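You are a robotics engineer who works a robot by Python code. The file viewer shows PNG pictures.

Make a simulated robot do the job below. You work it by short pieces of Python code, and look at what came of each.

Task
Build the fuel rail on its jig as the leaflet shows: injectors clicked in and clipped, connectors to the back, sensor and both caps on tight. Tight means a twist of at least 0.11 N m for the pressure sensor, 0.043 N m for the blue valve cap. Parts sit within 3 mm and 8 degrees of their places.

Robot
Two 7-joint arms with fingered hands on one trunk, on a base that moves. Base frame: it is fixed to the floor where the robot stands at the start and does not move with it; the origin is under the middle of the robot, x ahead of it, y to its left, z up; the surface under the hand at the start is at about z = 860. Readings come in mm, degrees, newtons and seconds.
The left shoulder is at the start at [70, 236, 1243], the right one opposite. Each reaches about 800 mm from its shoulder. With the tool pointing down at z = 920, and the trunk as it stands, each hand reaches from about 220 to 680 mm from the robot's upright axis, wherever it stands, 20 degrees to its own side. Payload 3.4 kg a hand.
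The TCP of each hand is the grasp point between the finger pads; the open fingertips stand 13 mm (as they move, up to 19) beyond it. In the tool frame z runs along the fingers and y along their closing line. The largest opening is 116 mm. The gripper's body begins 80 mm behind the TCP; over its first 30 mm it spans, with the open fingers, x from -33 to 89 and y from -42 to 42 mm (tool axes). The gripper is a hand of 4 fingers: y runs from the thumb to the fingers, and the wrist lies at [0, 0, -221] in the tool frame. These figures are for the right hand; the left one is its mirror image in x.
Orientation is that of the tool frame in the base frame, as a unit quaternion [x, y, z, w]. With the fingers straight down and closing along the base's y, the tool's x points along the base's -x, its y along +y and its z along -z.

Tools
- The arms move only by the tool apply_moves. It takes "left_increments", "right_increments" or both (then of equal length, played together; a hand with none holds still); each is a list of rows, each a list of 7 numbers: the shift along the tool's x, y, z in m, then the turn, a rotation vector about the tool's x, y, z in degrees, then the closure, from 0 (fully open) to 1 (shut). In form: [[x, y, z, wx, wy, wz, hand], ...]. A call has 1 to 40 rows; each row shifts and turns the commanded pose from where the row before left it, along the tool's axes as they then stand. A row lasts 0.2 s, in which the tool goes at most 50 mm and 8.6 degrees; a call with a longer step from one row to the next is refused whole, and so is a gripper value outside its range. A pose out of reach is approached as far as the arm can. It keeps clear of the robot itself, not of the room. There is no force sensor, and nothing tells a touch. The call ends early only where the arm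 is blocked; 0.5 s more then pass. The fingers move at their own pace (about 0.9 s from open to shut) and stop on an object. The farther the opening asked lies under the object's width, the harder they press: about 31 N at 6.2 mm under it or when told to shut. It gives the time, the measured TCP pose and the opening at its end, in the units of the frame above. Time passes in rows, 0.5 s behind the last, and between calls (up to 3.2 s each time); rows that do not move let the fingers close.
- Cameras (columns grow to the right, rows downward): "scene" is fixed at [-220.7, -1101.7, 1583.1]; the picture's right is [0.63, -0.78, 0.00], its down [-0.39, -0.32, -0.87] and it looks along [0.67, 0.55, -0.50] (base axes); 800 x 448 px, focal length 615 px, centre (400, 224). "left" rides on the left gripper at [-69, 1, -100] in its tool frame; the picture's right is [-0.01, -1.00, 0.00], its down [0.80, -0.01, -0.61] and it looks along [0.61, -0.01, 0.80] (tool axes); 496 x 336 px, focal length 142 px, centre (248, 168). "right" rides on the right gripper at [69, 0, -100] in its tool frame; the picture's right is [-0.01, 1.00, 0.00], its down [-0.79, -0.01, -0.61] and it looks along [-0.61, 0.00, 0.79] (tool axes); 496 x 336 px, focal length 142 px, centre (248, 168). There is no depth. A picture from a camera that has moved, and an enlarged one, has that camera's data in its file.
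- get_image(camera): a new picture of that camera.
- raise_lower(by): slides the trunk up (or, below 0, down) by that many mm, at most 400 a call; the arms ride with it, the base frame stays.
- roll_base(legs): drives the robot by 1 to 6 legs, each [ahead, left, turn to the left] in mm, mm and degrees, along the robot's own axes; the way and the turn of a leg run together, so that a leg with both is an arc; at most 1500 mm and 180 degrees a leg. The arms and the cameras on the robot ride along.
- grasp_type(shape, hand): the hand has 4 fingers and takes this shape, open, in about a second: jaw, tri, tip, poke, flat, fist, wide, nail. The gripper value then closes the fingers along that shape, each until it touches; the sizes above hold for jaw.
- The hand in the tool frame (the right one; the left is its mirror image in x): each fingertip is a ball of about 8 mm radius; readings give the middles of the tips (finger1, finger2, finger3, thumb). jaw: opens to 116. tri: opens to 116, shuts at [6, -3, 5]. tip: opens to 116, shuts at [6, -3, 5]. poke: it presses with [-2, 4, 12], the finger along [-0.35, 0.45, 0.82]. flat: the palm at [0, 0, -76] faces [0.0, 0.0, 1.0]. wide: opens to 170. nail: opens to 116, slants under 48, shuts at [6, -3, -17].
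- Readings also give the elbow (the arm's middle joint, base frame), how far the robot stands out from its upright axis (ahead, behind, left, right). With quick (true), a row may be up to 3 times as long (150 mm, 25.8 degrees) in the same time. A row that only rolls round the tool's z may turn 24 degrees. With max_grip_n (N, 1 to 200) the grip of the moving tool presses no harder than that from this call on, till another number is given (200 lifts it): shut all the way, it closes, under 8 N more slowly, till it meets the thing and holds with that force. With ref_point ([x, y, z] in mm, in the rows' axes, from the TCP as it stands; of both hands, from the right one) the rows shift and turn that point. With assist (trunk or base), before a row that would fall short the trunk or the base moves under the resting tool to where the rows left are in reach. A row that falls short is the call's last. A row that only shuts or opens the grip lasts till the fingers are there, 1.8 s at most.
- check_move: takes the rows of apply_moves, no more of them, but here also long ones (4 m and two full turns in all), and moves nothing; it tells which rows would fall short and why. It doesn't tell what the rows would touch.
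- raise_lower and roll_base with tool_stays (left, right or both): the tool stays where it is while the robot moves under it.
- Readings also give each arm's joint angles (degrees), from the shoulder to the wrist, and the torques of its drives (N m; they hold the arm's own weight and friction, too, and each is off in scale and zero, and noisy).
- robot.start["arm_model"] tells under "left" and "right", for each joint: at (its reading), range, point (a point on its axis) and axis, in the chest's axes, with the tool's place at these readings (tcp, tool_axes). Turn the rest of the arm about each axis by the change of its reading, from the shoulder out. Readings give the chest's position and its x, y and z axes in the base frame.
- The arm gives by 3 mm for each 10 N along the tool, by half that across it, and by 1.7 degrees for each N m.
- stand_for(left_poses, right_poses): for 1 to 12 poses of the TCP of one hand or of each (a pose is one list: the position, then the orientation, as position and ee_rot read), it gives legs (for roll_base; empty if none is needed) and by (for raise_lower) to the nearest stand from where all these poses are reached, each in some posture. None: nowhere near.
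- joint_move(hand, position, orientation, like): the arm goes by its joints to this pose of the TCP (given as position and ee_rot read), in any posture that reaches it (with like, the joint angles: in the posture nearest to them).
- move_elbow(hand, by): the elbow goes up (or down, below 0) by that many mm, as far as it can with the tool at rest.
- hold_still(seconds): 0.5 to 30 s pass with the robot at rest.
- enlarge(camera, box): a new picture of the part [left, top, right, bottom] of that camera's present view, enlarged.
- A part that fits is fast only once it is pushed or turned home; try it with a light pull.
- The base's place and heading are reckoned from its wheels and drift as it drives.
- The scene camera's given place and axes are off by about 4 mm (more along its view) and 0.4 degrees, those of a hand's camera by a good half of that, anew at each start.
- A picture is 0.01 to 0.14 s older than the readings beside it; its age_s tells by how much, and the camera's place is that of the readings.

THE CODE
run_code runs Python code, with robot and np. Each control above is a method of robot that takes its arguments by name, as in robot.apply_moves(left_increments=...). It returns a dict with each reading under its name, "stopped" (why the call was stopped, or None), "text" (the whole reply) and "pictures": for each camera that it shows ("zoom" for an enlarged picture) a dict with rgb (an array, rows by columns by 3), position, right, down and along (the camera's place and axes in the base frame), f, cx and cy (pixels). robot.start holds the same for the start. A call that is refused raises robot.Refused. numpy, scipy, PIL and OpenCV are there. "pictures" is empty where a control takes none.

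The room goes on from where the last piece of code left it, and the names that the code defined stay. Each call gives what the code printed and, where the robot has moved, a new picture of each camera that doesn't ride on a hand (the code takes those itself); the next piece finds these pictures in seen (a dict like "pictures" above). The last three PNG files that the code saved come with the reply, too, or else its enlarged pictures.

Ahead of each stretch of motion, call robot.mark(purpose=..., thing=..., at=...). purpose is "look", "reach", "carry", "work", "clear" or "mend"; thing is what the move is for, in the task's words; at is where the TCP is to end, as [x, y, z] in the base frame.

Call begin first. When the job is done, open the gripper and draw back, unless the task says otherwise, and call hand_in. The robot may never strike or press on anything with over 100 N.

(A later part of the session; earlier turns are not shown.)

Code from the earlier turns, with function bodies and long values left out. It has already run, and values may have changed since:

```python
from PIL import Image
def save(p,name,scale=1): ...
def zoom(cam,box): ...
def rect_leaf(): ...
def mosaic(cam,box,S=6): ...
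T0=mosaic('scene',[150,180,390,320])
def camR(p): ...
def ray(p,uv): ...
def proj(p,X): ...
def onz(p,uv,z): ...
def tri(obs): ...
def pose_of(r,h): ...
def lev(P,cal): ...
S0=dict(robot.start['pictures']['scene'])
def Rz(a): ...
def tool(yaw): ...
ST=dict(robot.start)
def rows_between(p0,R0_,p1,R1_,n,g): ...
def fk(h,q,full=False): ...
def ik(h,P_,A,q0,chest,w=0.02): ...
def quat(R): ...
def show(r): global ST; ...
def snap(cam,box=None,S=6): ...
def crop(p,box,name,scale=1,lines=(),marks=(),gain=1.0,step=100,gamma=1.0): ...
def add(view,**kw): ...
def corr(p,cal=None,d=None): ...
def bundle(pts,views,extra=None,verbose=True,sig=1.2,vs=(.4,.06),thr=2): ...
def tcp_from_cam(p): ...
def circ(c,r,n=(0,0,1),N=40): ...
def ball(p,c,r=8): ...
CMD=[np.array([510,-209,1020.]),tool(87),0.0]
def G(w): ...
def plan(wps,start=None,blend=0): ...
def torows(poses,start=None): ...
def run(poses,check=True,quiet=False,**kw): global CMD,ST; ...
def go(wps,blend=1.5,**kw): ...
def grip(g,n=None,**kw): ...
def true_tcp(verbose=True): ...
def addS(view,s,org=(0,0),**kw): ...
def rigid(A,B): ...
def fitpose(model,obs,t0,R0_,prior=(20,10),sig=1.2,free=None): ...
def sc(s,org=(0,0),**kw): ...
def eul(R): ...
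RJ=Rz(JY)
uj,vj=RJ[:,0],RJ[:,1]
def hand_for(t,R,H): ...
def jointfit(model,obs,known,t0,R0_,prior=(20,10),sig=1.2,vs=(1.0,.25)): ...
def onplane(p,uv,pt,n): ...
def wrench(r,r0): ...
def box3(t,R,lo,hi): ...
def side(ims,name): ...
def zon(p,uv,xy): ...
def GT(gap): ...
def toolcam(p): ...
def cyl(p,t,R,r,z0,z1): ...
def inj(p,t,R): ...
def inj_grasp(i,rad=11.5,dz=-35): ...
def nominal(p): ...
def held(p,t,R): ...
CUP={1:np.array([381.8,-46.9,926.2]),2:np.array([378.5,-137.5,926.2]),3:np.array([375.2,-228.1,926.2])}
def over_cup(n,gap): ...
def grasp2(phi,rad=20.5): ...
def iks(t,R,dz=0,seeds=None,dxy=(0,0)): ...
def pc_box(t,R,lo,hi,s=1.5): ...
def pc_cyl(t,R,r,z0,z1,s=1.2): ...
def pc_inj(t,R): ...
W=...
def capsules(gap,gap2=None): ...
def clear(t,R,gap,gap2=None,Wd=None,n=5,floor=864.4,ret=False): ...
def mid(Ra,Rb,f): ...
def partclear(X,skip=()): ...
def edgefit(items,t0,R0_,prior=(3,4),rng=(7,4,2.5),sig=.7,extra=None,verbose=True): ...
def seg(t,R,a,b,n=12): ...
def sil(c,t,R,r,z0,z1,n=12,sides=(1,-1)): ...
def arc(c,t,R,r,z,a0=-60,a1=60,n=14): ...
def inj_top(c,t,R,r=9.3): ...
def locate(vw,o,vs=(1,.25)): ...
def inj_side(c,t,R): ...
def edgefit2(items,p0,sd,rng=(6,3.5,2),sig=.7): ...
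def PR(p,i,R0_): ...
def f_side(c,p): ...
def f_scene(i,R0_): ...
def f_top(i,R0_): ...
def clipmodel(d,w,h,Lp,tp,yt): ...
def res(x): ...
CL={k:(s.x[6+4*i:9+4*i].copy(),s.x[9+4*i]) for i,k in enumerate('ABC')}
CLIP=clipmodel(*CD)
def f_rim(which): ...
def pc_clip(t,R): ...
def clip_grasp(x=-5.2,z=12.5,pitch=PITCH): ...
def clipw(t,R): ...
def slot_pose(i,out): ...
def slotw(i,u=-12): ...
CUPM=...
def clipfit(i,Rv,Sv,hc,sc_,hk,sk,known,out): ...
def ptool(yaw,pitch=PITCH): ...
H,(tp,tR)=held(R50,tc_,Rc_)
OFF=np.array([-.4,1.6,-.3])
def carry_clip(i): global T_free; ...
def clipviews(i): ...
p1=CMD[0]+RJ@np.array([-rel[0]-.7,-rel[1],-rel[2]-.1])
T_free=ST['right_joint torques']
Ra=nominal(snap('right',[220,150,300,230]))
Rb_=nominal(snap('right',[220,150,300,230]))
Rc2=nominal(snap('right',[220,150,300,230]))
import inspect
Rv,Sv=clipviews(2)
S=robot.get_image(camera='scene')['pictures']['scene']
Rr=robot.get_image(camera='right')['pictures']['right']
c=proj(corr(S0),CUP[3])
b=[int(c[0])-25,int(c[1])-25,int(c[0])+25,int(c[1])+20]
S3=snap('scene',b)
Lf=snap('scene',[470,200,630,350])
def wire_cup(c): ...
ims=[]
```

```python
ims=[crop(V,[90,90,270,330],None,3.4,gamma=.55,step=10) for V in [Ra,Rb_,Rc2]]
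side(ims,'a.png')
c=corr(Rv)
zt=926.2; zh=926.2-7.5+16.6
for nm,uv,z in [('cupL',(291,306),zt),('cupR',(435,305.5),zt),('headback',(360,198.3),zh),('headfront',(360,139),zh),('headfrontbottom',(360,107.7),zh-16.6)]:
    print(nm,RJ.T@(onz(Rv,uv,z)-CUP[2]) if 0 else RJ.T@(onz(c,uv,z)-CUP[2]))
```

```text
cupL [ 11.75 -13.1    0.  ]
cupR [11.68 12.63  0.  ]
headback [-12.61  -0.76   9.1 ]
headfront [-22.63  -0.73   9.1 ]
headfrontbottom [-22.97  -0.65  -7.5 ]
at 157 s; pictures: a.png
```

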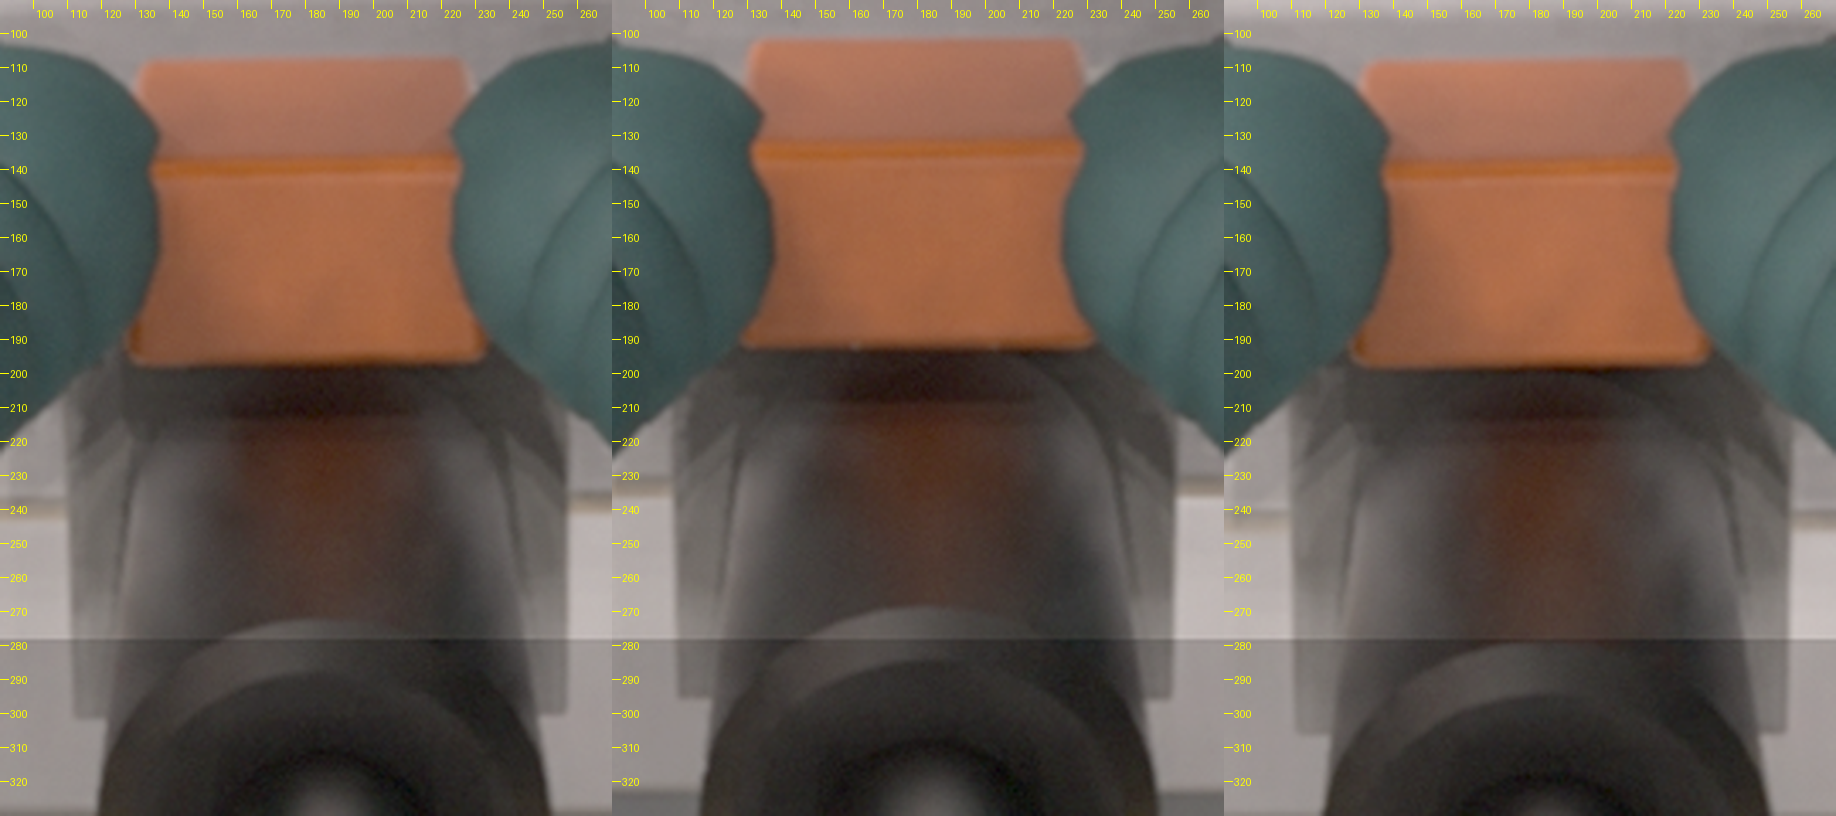

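```python
robot.mark(purpose='work',thing='clip',at=list(p1+uj*28))
Rc_=CMD[1]
go([(p1+uj*35.5+[0,0,-.3],Rc_,None,2.5)],blend=1,quiet=True)
print(wrench(ST,T_free))
Rd=nominal(snap('right',[220,150,300,230]))
c=proj(corr(S0),CUP[2]); Sd=snap('scene',[int(c[0])-35,int(c[1])-20,int(c[0])+25,int(c[1])+25])
side([crop(Rd,[90,80,270,330],None,3.4,gamma=.55,step=10),crop(Sd,[40,60,280,220],None,4.5,gamma=.6,step=50)],'a.png')
```

```text
[13.66  0.29 -2.85 -0.01 -0.06  0.03]
at 159 s; pictures: scene, a.png
```

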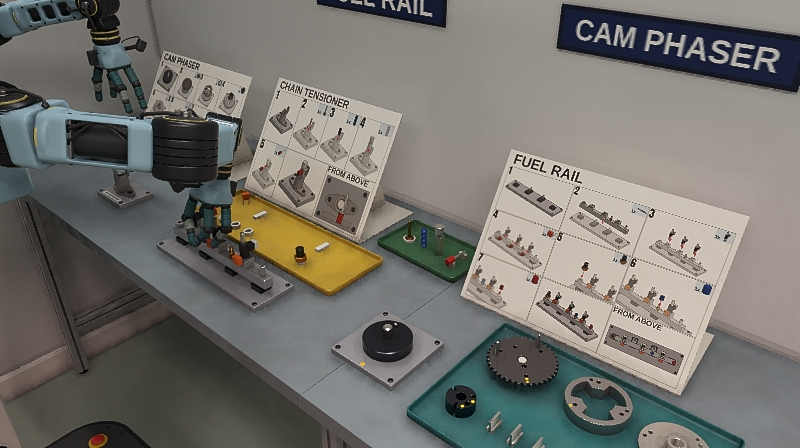

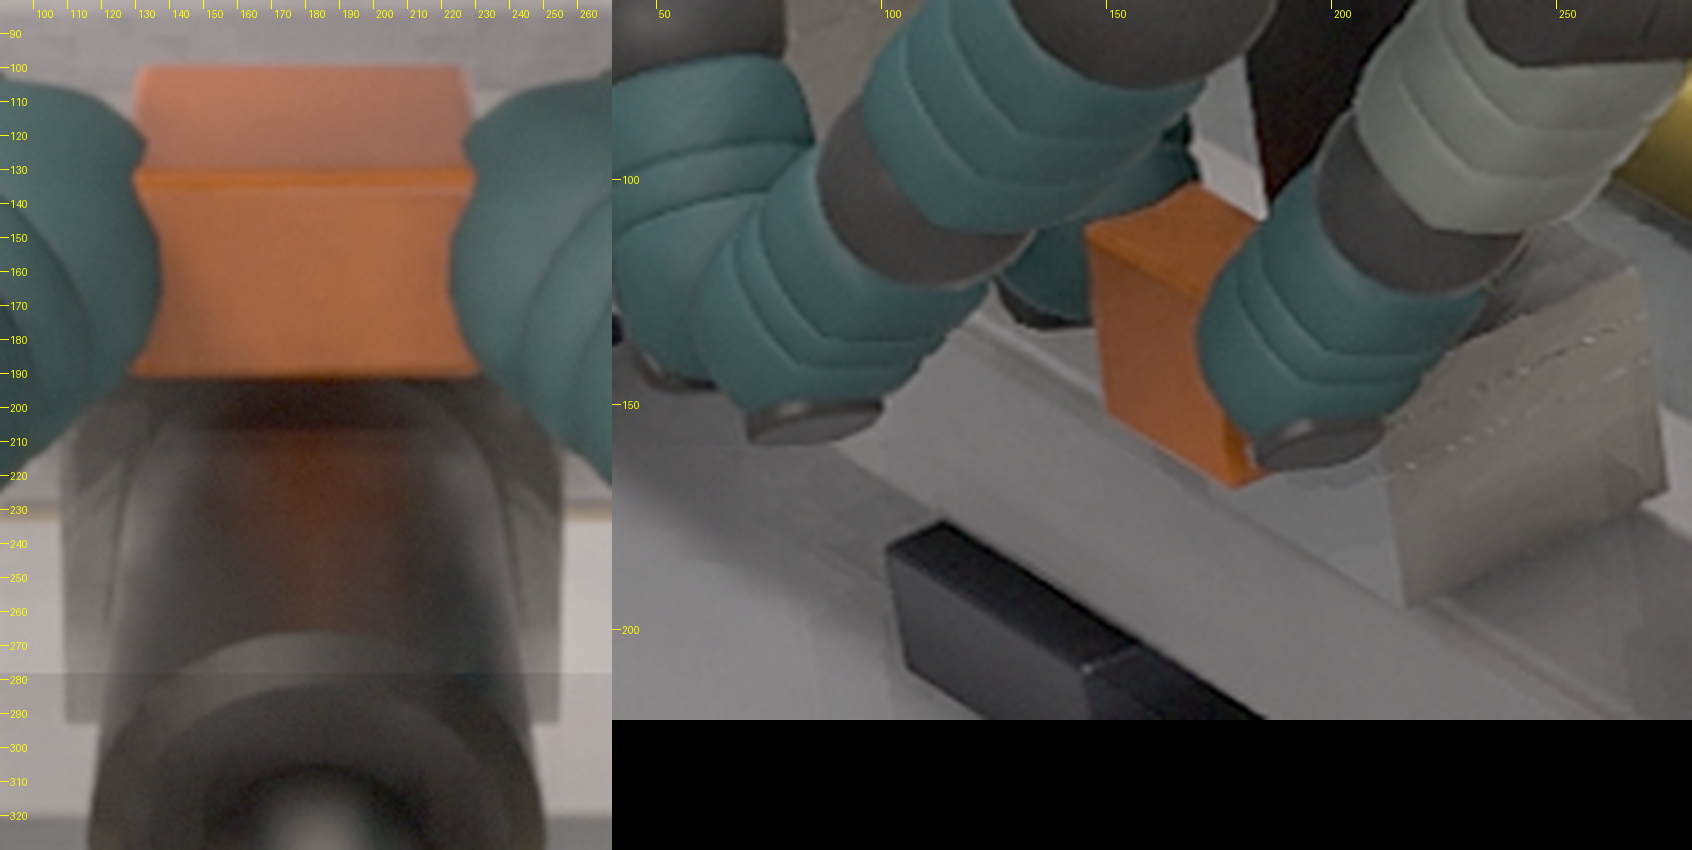

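```python
W['clip2']=pc_clip(slot_pose(2,0),RJ)
tA,yA=np.array(CL['A'][0],float),CL['A'][1]; print(CL['A'])
RA_=yA if np.ndim(yA)==2 else Rz(yA)
gt,gR=clip_grasp(-5.5,18.3); pA=tA+RA_@gt; RhA=RA_@gR; print(pA,eul(RhA))
ph=p1+uj*28+[0,0,-.4]
rel_=plan([(ph,Rc_,None,3)],blend=.5)+[(ph,Rc_,G(20)),(ph,Rc_,G(26)),(ph,Rc_,G(26))]
fly=plan([(ph-uj*4+[0,0,1],Rc_,G(26),4),(ph-uj*18+[0,0,25],Rc_,G(26),14),((328,-125,1015),ptool(12),G(26),25,8.3),((430,-60,1028),ptool(100),G(25),30,8.3),((545,15,985),ptool(200),G(23),30,8.3),(pA+[-6,-6,45]-OFF,RhA,G(23),22,8.3),(pA+[0,0,20]-OFF,RhA,G(23),10)],start=rel_[-1],blend=2)
for a,b,c in fly: print(np.round(a),clear(a+OFF,b,26,n=1))
print(len(rel_),len(fly)); print(robot.check_move(right_increments=torows((rel_+fly)[:40]))['text'][:300])
print(clear(pA,RhA,23),clear(pA,RhA,-5,12))
```

```text
(array([602.19,  62.04, 864.55]), np.float64(-129.6167426935267))
[615.9   78.6  893.95] [ -52.49   13.82 -162.71]
[ 343. -138.  943.] [(3.7, 'f2tip', 'clip2')]
[ 339. -138.  947.] [(3.8, 'f2tip', 'clip2')]
[ 333. -138.  955.] [(8.2, 'f2tip', 'clip2')]
[ 328. -136.  970.] [(20.4, 'f3tip', 'clip2')]
[ 327. -132.  991.] [(22.3, 'f3tip', 'inj2')]
[ 330. -125. 1008.] [(21.1, 'f3tip', 'inj2')]
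[ 337. -119. 1016.] [(20.7, 'f3tip', 'inj2')]
[ 347. -113. 1017.] [(20.3, 'f3tip', 'inj2')]
[ 356. -107. 1019.] [(25.5, 'f3tip', 'inj2')]
[ 366. -101. 1020.] [(31.5, 'f2tip', 'inj1')]
[ 376.  -95. 1021.] [(27.5, 'f2tip', 'inj1')]
[ 385.  -89. 1022.] [(25.0, 'f2tip', 'inj1')]
[ 395.  -83. 1023.] [(24.3, 'f2tip', 'inj1')]
[ 404.  -76. 1025.] [(25.0, 'f2tip', 'inj1')]
[ 414.  -70. 1026.] [(26.8, 'f2tip', 'inj1')]
[ 423.  -64. 1027.] [(29.7, 'f2tip', 'inj1')]
[ 433.  -58. 1026.] [(32.7, 'f2tip', 'inj1')]
[ 442.  -52. 1023.] [(35.6, 'f2tip', 'inj1')]
[ 452.  -46. 1020.] [(40.1, 'f2tip', 'inj1')]
[ 461.  -40. 1016.] [(46.3, 'f2tip', 'inj1')]
[ 471.  -34. 1013.] [(51.5, 'f2tip', 'inj1')]
[ 480.  -27. 1009.] [(55.7, 'f2tip', 'inj1')]
[ 490.  -21. 1006.] [(61.9, 'f2tip', 'inj1')]
[ 499.  -15. 1002.] [(69.8, 'f2tip', 'inj1')]
[508.  -9. 999.] [(78.2, 'f2mid', 'inj1')]
[518.  -3. 995.] [(87.5, 'f2mid', 'inj1')]
[527.   4. 992.] [(96.1, 'f3tip', 'red')]
[537.  10. 988.] [(91.9, 'f3tip', 'red')]
[548.  18. 982.] [(85.9, 'f3tip', 'red')]
[562.  29. 973.] [(78.2, 'f3tip', 'red')]
[576.  42. 963.] [(72.0, 'f1tip', 'leaflet')]
[591.  54. 953.] [(54.3, 'f1tip', 'leaflet')]
[604.  65. 943.] [(38.6, 'f1tip', 'leaflet')]
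[611.  72. 933.] [(27.8, 'f1tip', 'leaflet')]
[614.  75. 924.] [(21.1, 'f1tip', 'leaflet')]
[616.  76. 917.] [(16.7, 'f1tip', 'leaflet')]
[616.  77. 914.] [(15.0, 'f1tip', 'leaflet')]
7 37
every row is in reach
right fingertips at the last pose, as now bent (base frame): [[621.0, 76.0, 947.0], [604.0, 44.0, 932.0], [584.0, 63.0, 932.0], [613.0, 83.0, 947.0]]
[(0.1, 'f2tip', 'rim'), (2.9, 'f2tip', 'clipA'), (2.9, 'f3tip', 'clipA'), (7.1, 'f1tip', 'leaflet'), (10.0, 'f2tip', 'floor')] [(-2.5, 'f2tip', 'clipA'), (-2.5, 'f3tip', 'clipA'), (0.2, 'f2tip', 'rim'), (10.0, 'f2tip', 'floor'), (10.0, 'f3tip', 'floor')]
at 159 s; pictures: scene
```

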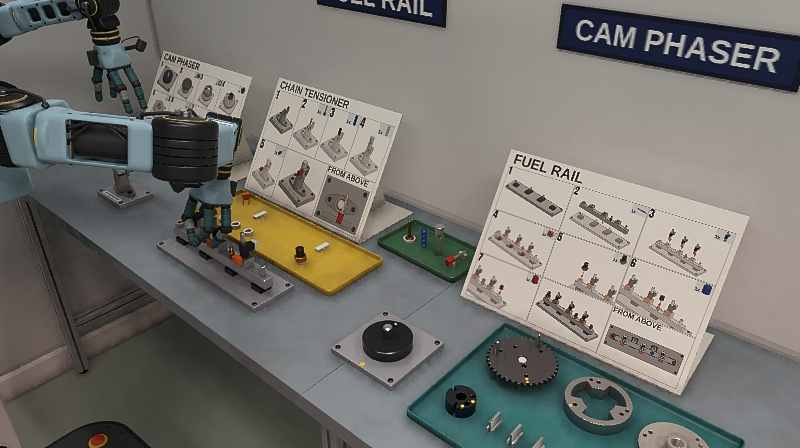

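```python
robot.mark(purpose='clear',thing='clip',at=list(ph-uj*18+[0,0,25]))
run(rel_,quiet=True)
robot.mark(purpose='reach',thing='clip',at=list(pA))
run(fly)
R53=nominal(snap('right',[190,120,310,240])); c=proj(corr(S0),tA); S53=snap('scene',[int(c[0])-30,int(c[1])-30,int(c[0])+30,int(c[1])+20])
rimw=[np.array([[616.3+.033*y,y,874.3] for y in (20,105)])]
side([crop(R53,[150,150,570,620],None,2.2,gamma=.7,step=50,lines=clipw(tA,RA_)+rimw),crop(S53,[60,40,300,280],None,4,gamma=.7,step=50,lines=clipw(tA,RA_))],'a.png')
c=proj(corr(S0),CUP[2]); Sd=snap('scene',[int(c[0])-25,int(c[1])-25,int(c[0])+55,int(c[1])+40]); crop(Sd,[0,0,480,390],'b.png',3,gamma=.7,step=50)
```

```text
stopped None; time 169.1; right_position [616.9, 76.3, 915.3]; right_grip_width 23.1; right_joint angles [83.8, 23.6, -103.3, 72.4, -90.8, 51.2, -90.7]; right_joint torques [13.22, -0.58, 3.81, 0.25, -0.11, -0.5, -0.04]; right_fingertips [[19.1, 20.3, 4.6], [-18.7, 20.3, 5.5], [-19.7, -21.0, 5.5], [18.5, -19.4, 5.0]]; yaw/tilt [-127.46  -14.07   17.14]
at 169 s; pictures: scene, a.png, b.png
```

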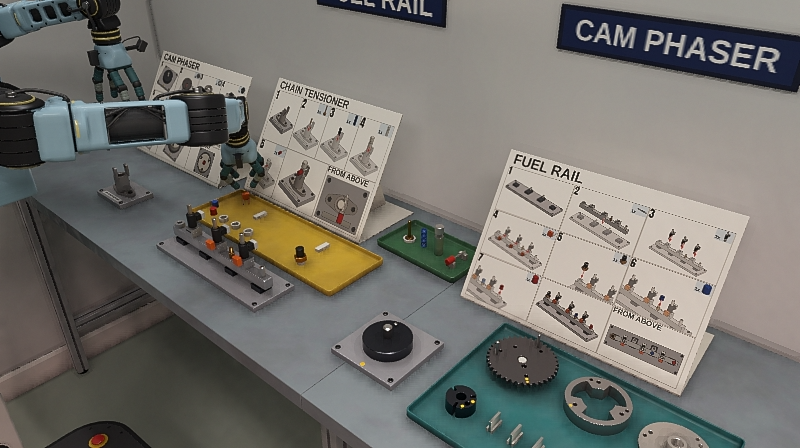

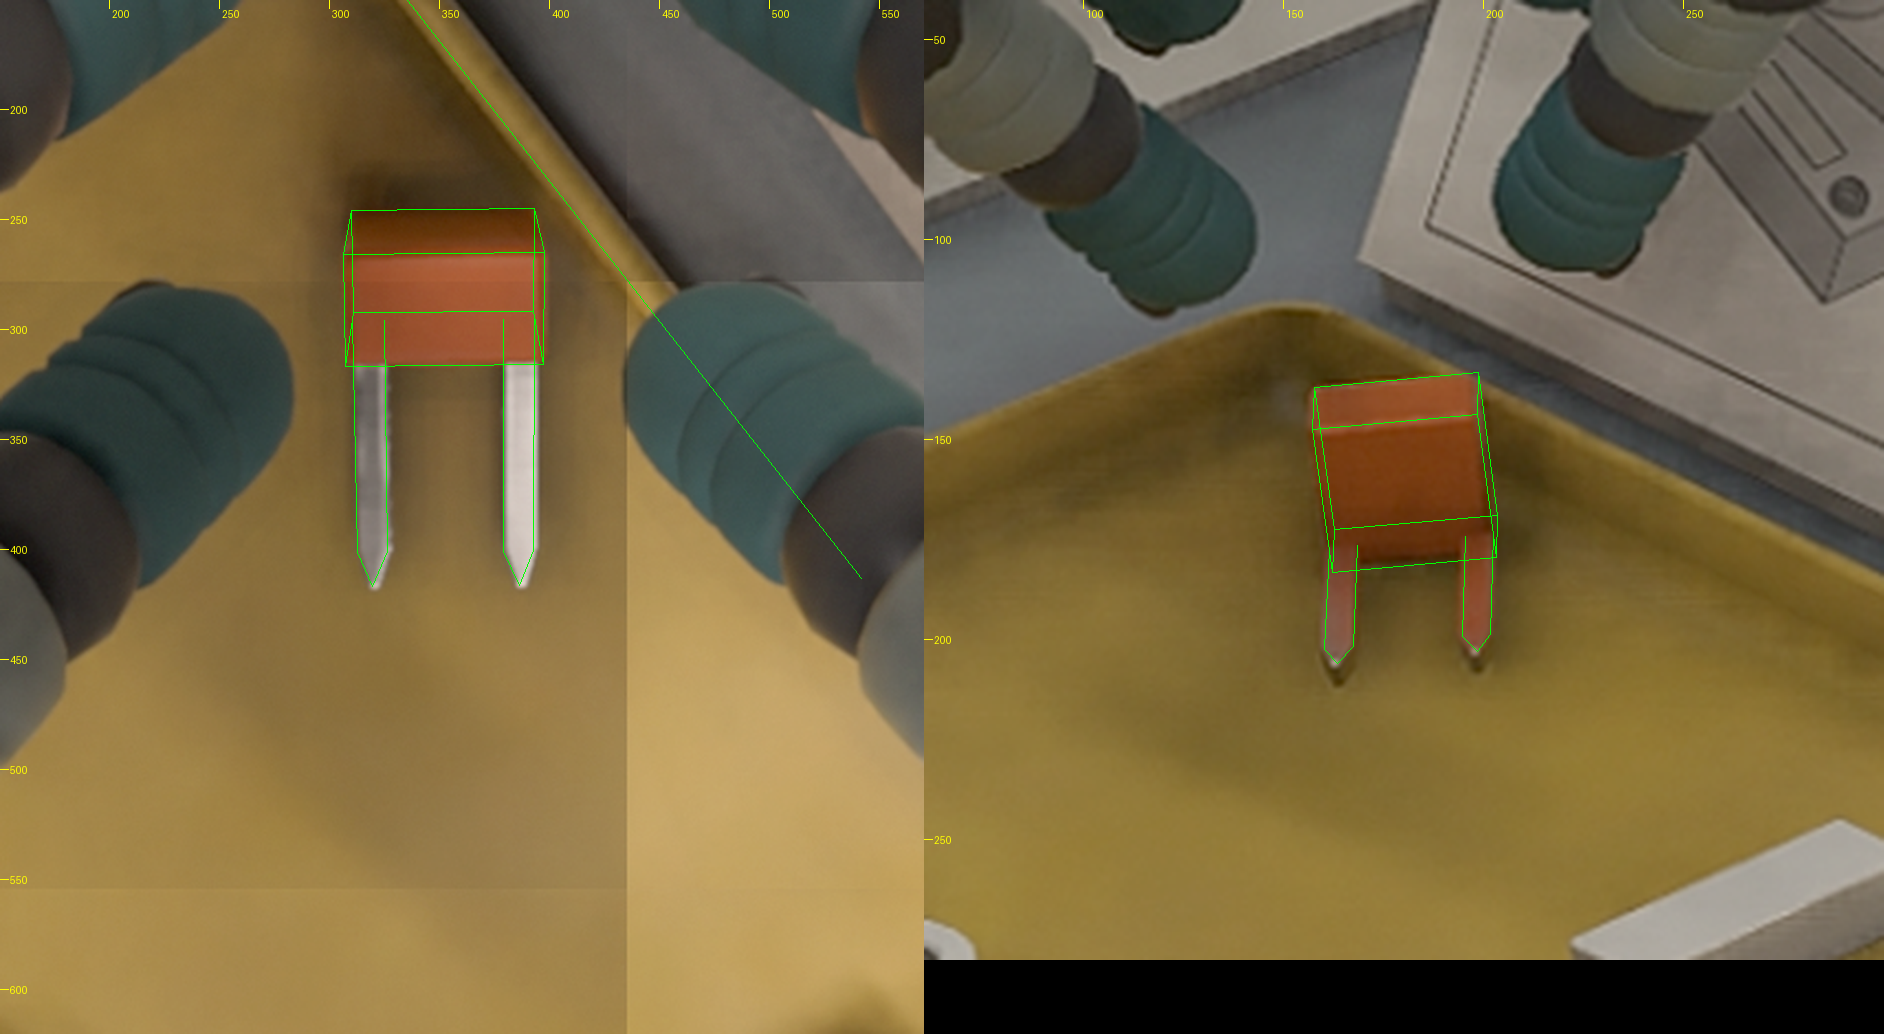

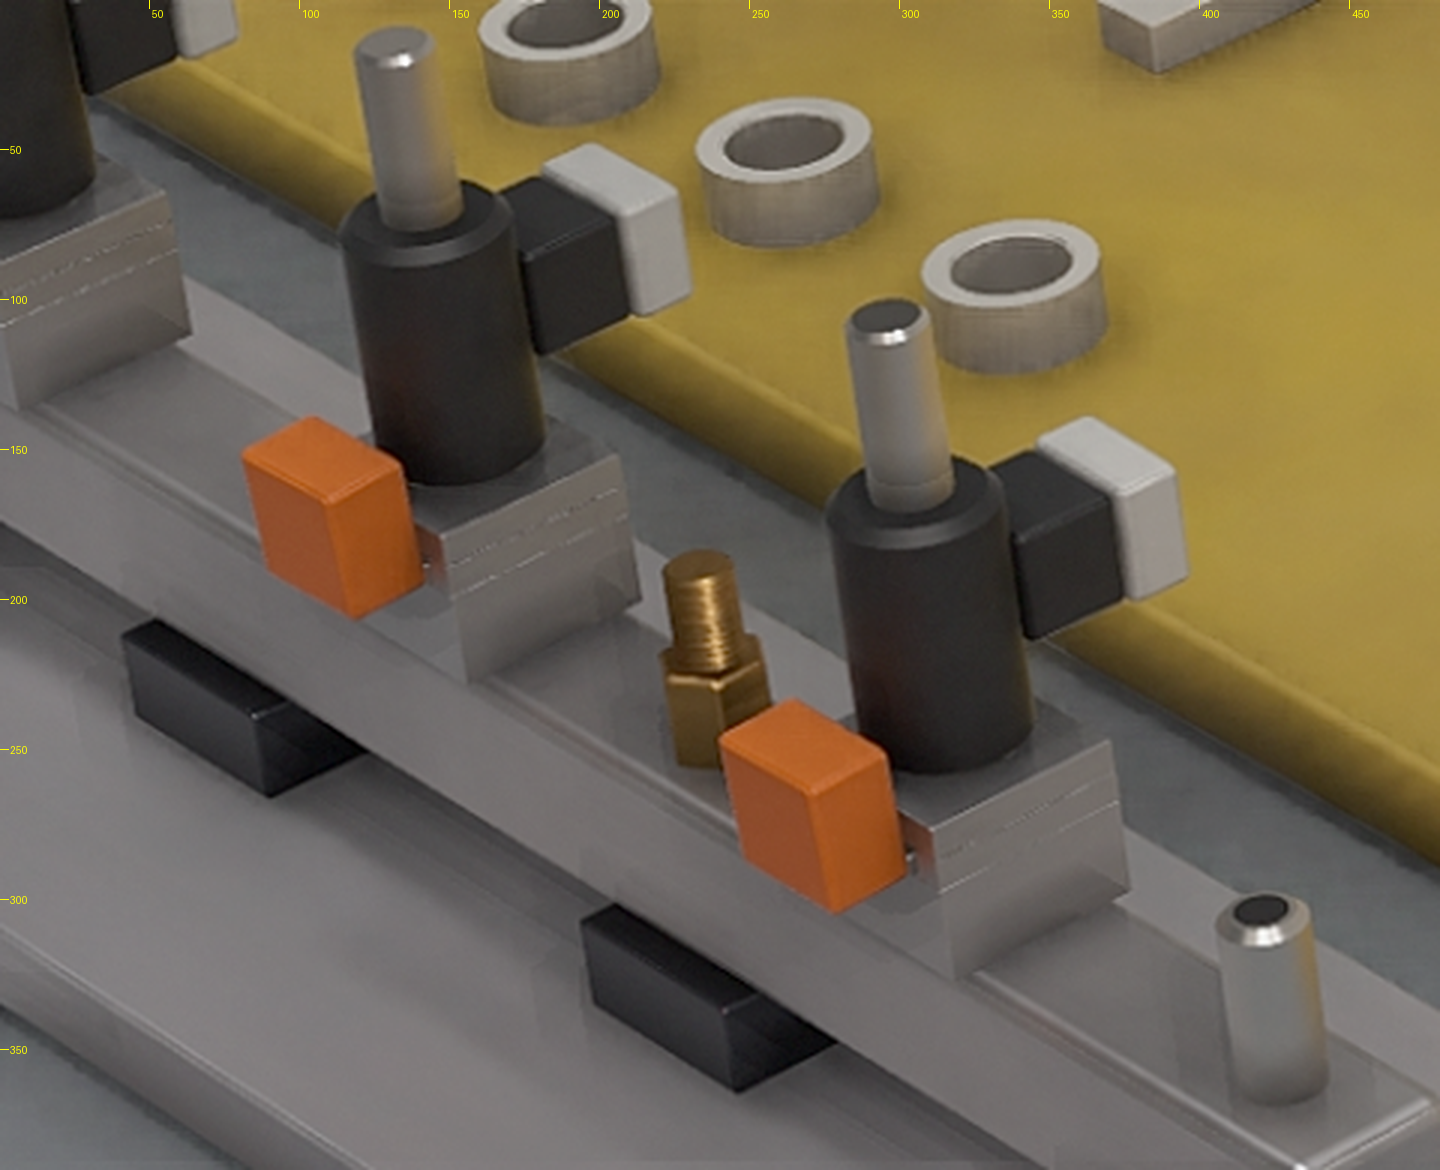

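```python
dA=RA_@[1,0,0]; lA=RA_@[0,1,0]
pA2=pA-lA*0.4
robot.mark(purpose='reach',thing='clip',at=list(pA2))
go([(pA2+[0,0,5]-OFF,RhA,G(22),8),(pA2-OFF,RhA,G(22),3)],blend=1,quiet=True)
grip(1.0,5); run([(CMD[0],CMD[1],1.0)]*2,check=False,quiet=True)
robot.mark(purpose='work',thing='clip',at=list(pA2+dA*22))
go([(pA2+dA*22-OFF,RhA,None,5)],blend=1.5)
R54=nominal(snap('right',[190,120,310,240])); tA2=tA+dA*22; c=proj(corr(S0),tA2); S54=snap('scene',[int(c[0])-30,int(c[1])-30,int(c[0])+30,int(c[1])+20])
side([crop(R54,[150,150,570,620],None,2.2,gamma=.7,step=50,lines=clipw(tA2,RA_)+rimw),crop(S54,[60,40,300,280],None,4,gamma=.7,step=50,lines=clipw(tA2,RA_))],'a.png')
```

```text
stopped None; time 172.0; right_position [617.3, 76.7, 894.7]; right_grip_width 1.5; right_joint angles [81.7, 22.6, -103.8, 70.3, -91.6, 49.4, -91.4]; right_joint torques [12.19, 0.2, 3.0, 0.74, 0.15, -0.2, -0.04]; right_fingertips [[18.6, 7.0, 3.4], [-18.8, 18.2, 4.8], [-18.7, -10.7, 3.6], [19.3, -3.9, 3.9]]; yaw/tilt [-127.37  -13.94   17.09]
stopped None; time 174.1; right_position [603.1, 62.1, 895.0]; right_grip_width 1.2; right_joint angles [82.4, 27.2, -104.6, 76.6, -93.3, 48.6, -89.4]; right_joint torques [11.96, 1.26, 2.47, 0.4, -0.01, 0.31, 0.04]; right_fingertips [[18.6, 7.0, 3.4], [-18.8, 18.2, 4.8], [-18.5, -10.4, 4.3], [19.3, -3.9, 3.9]]; yaw/tilt [-127.2   -14.03   17.17]
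at 174 s; pictures: scene, a.png
```

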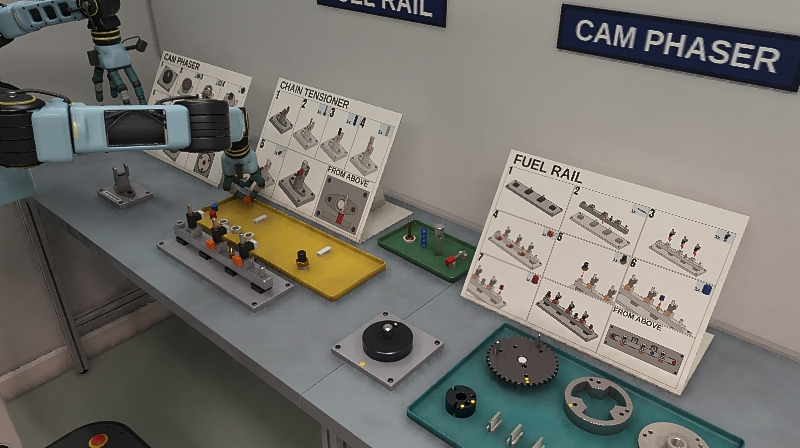

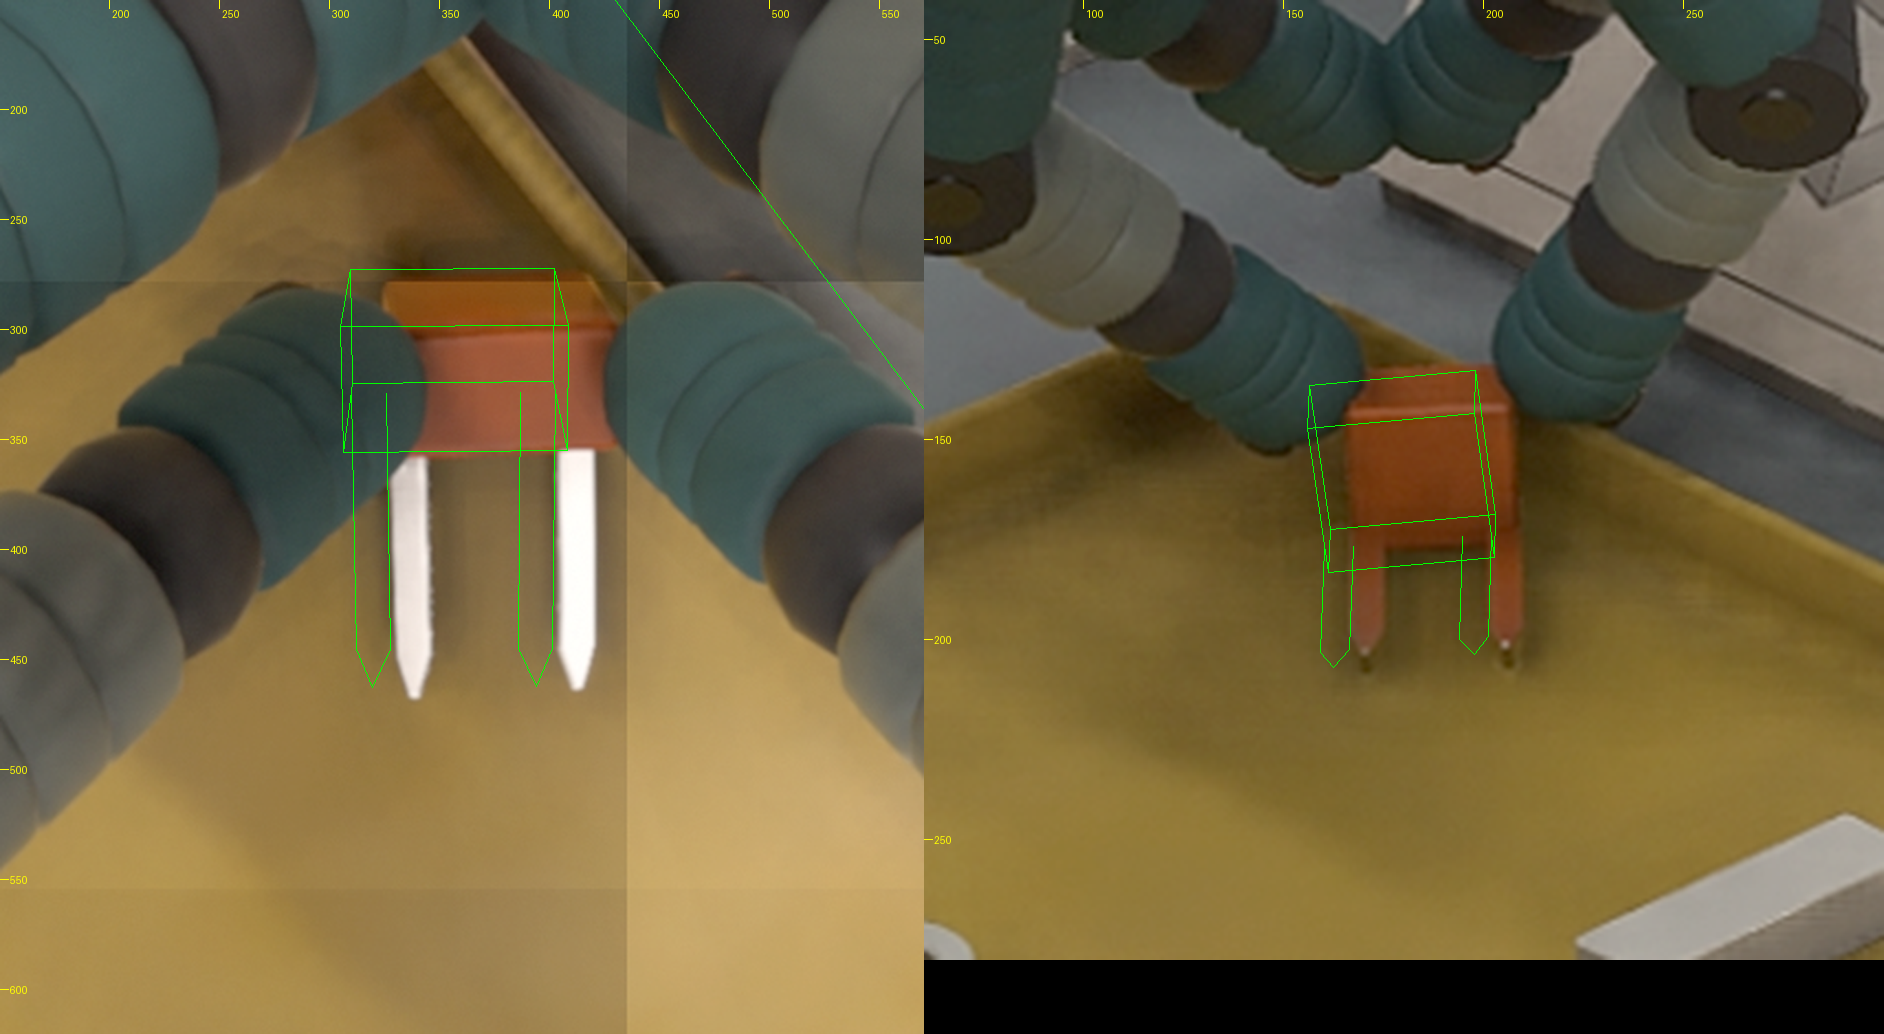

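```python
print(wrench(ST,T_free)); print(T0['box'] if 'box' in T0 else T0.keys(), T0['rgb'].shape)
T1=snap('scene',[180,170,400,310])
crop(T1,[0,0,1320,840],'a.png',1.4,gamma=.8,step=100)
c=proj(corr(S0),tA2); print(c)
crop(S54,[100,60,300,220],'b.png',7,gamma=.7,step=20)
```

```text
[-2.26 -3.77  6.46  0.11 -0.12 -0.15]
dict_keys(['position', 'right', 'down', 'along', 'f', 'cx', 'cy', 'age_s', 'rgb', 'name']) (840, 1440, 3)
[246.31 204.22]
at 174 s; pictures: a.png, b.png
```

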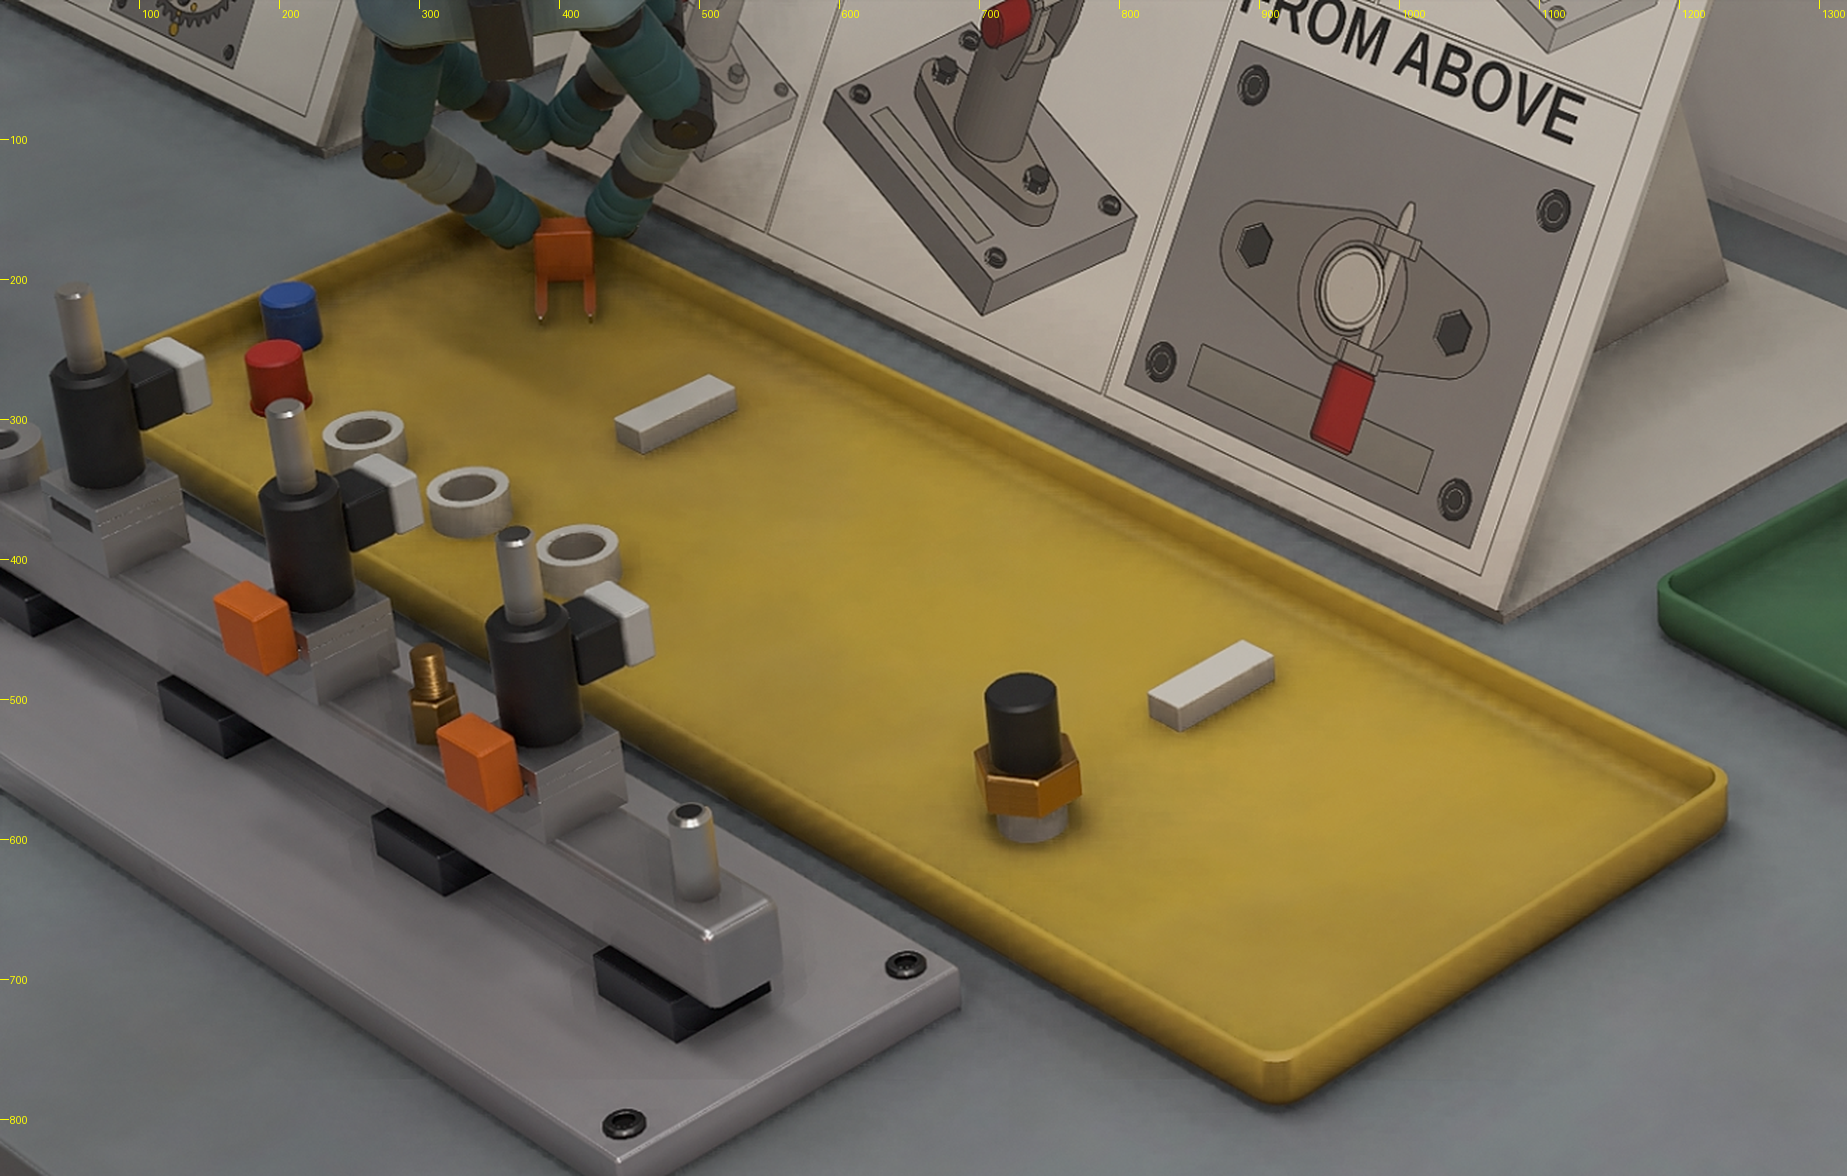

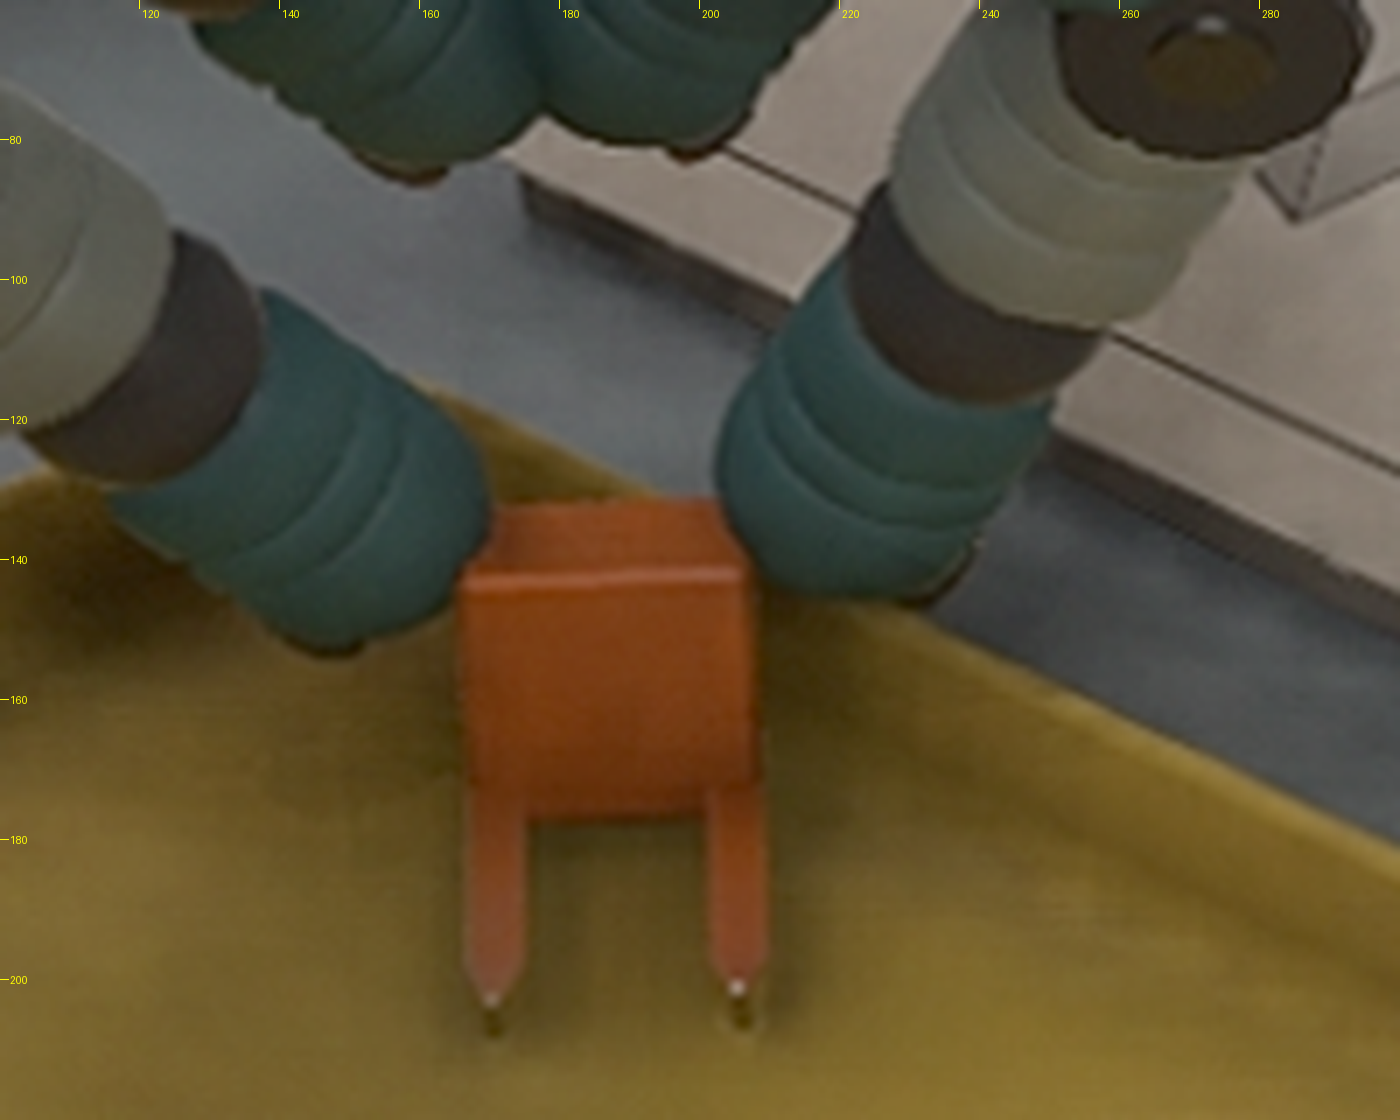

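```python
q0_=CMD[0].copy()
robot.mark(purpose='mend',thing='clip',at=list(q0_+[-19,0,.5]))
go([(q0_+[0,0,2.6],RhA,None,1.5),(q0_+[-17,0,2.6],RhA,None,6),(q0_+[-19,0,1.2],RhA,None,2)],blend=1)
R55=nominal(snap('right',[190,120,310,240])); tA3=tA2+[-19,0,0]+lA*3.3; c=proj(corr(S0),tA3); S55=snap('scene',[int(c[0])-30,int(c[1])-30,int(c[0])+30,int(c[1])+20])
side([crop(R55,[150,150,570,620],None,2.2,gamma=.7,step=50,lines=clipw(tA3,RA_)+rimw),crop(S55,[60,40,300,280],None,4,gamma=.7,step=50,lines=clipw(tA3,RA_))],'a.png')
```

```text
stopped None; time 175.7; right_position [587.0, 62.0, 897.6]; right_grip_width 0.7; right_joint angles [83.6, 29.6, -106.7, 82.5, -96.1, 47.3, -84.7]; right_joint torques [8.53, 0.37, 0.59, 2.54, 1.17, 1.18, 0.24]; right_fingertips [[18.6, 7.0, 3.4], [-18.7, 21.3, 6.5], [-19.8, -6.5, 4.0], [19.3, -3.9, 3.9]]; yaw/tilt [-126.98  -14.36   17.25]
at 176 s; pictures: scene, a.png
```

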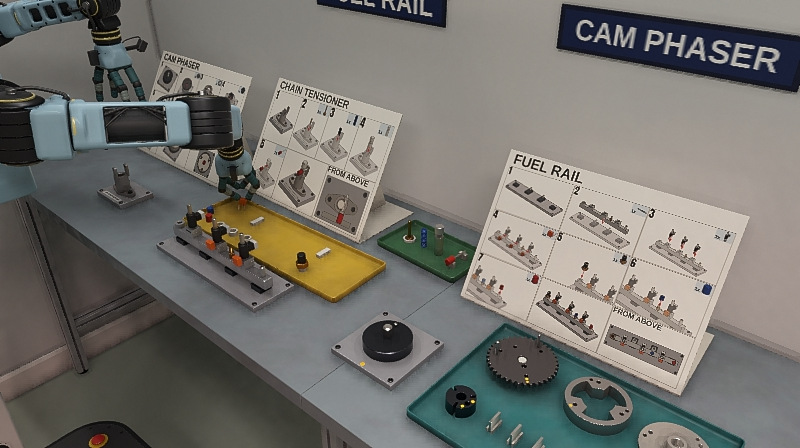

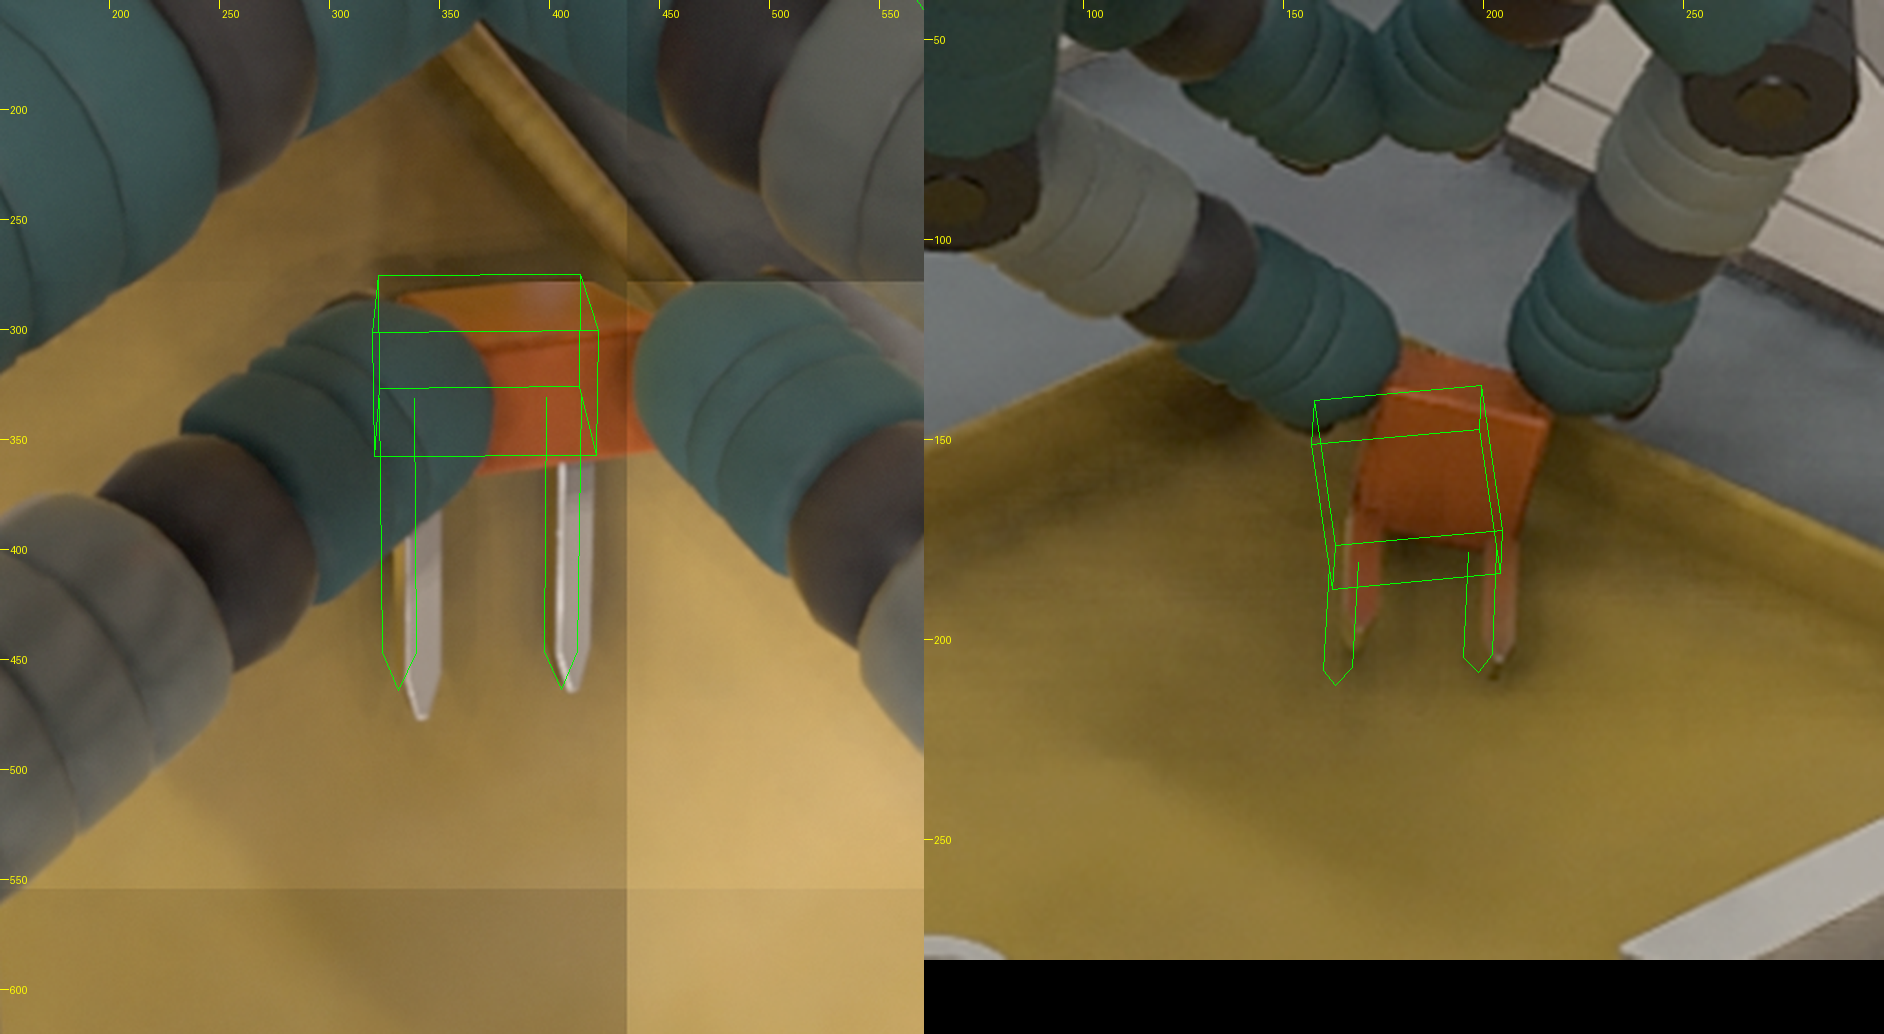

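```python
print(wrench(ST,[12.6,0.1,3.0,0.5,0.0,-0.2,-0.04]))
T2=snap('scene',[150,170,400,310])
crop(T2,[0,0,1500,840],'a.png',1.25,gamma=.8,step=100)
crop(S55,[100,60,300,220],'b.png',7,gamma=.6,step=20)
Lw=robot.get_image(camera='left')['pictures']['left']; 
Rw=robot.get_image(camera='right')['pictures']['right']
side([Image.fromarray(Lw['rgb']).resize((992,672),Image.LANCZOS),Image.fromarray(Rw['rgb']).resize((992,672),Image.LANCZOS)],'c.png')
```

```text
[-8.49 -2.37 -1.7   0.21  0.06 -0.22]
at 176 s; pictures: a.png, b.png, c.png
```

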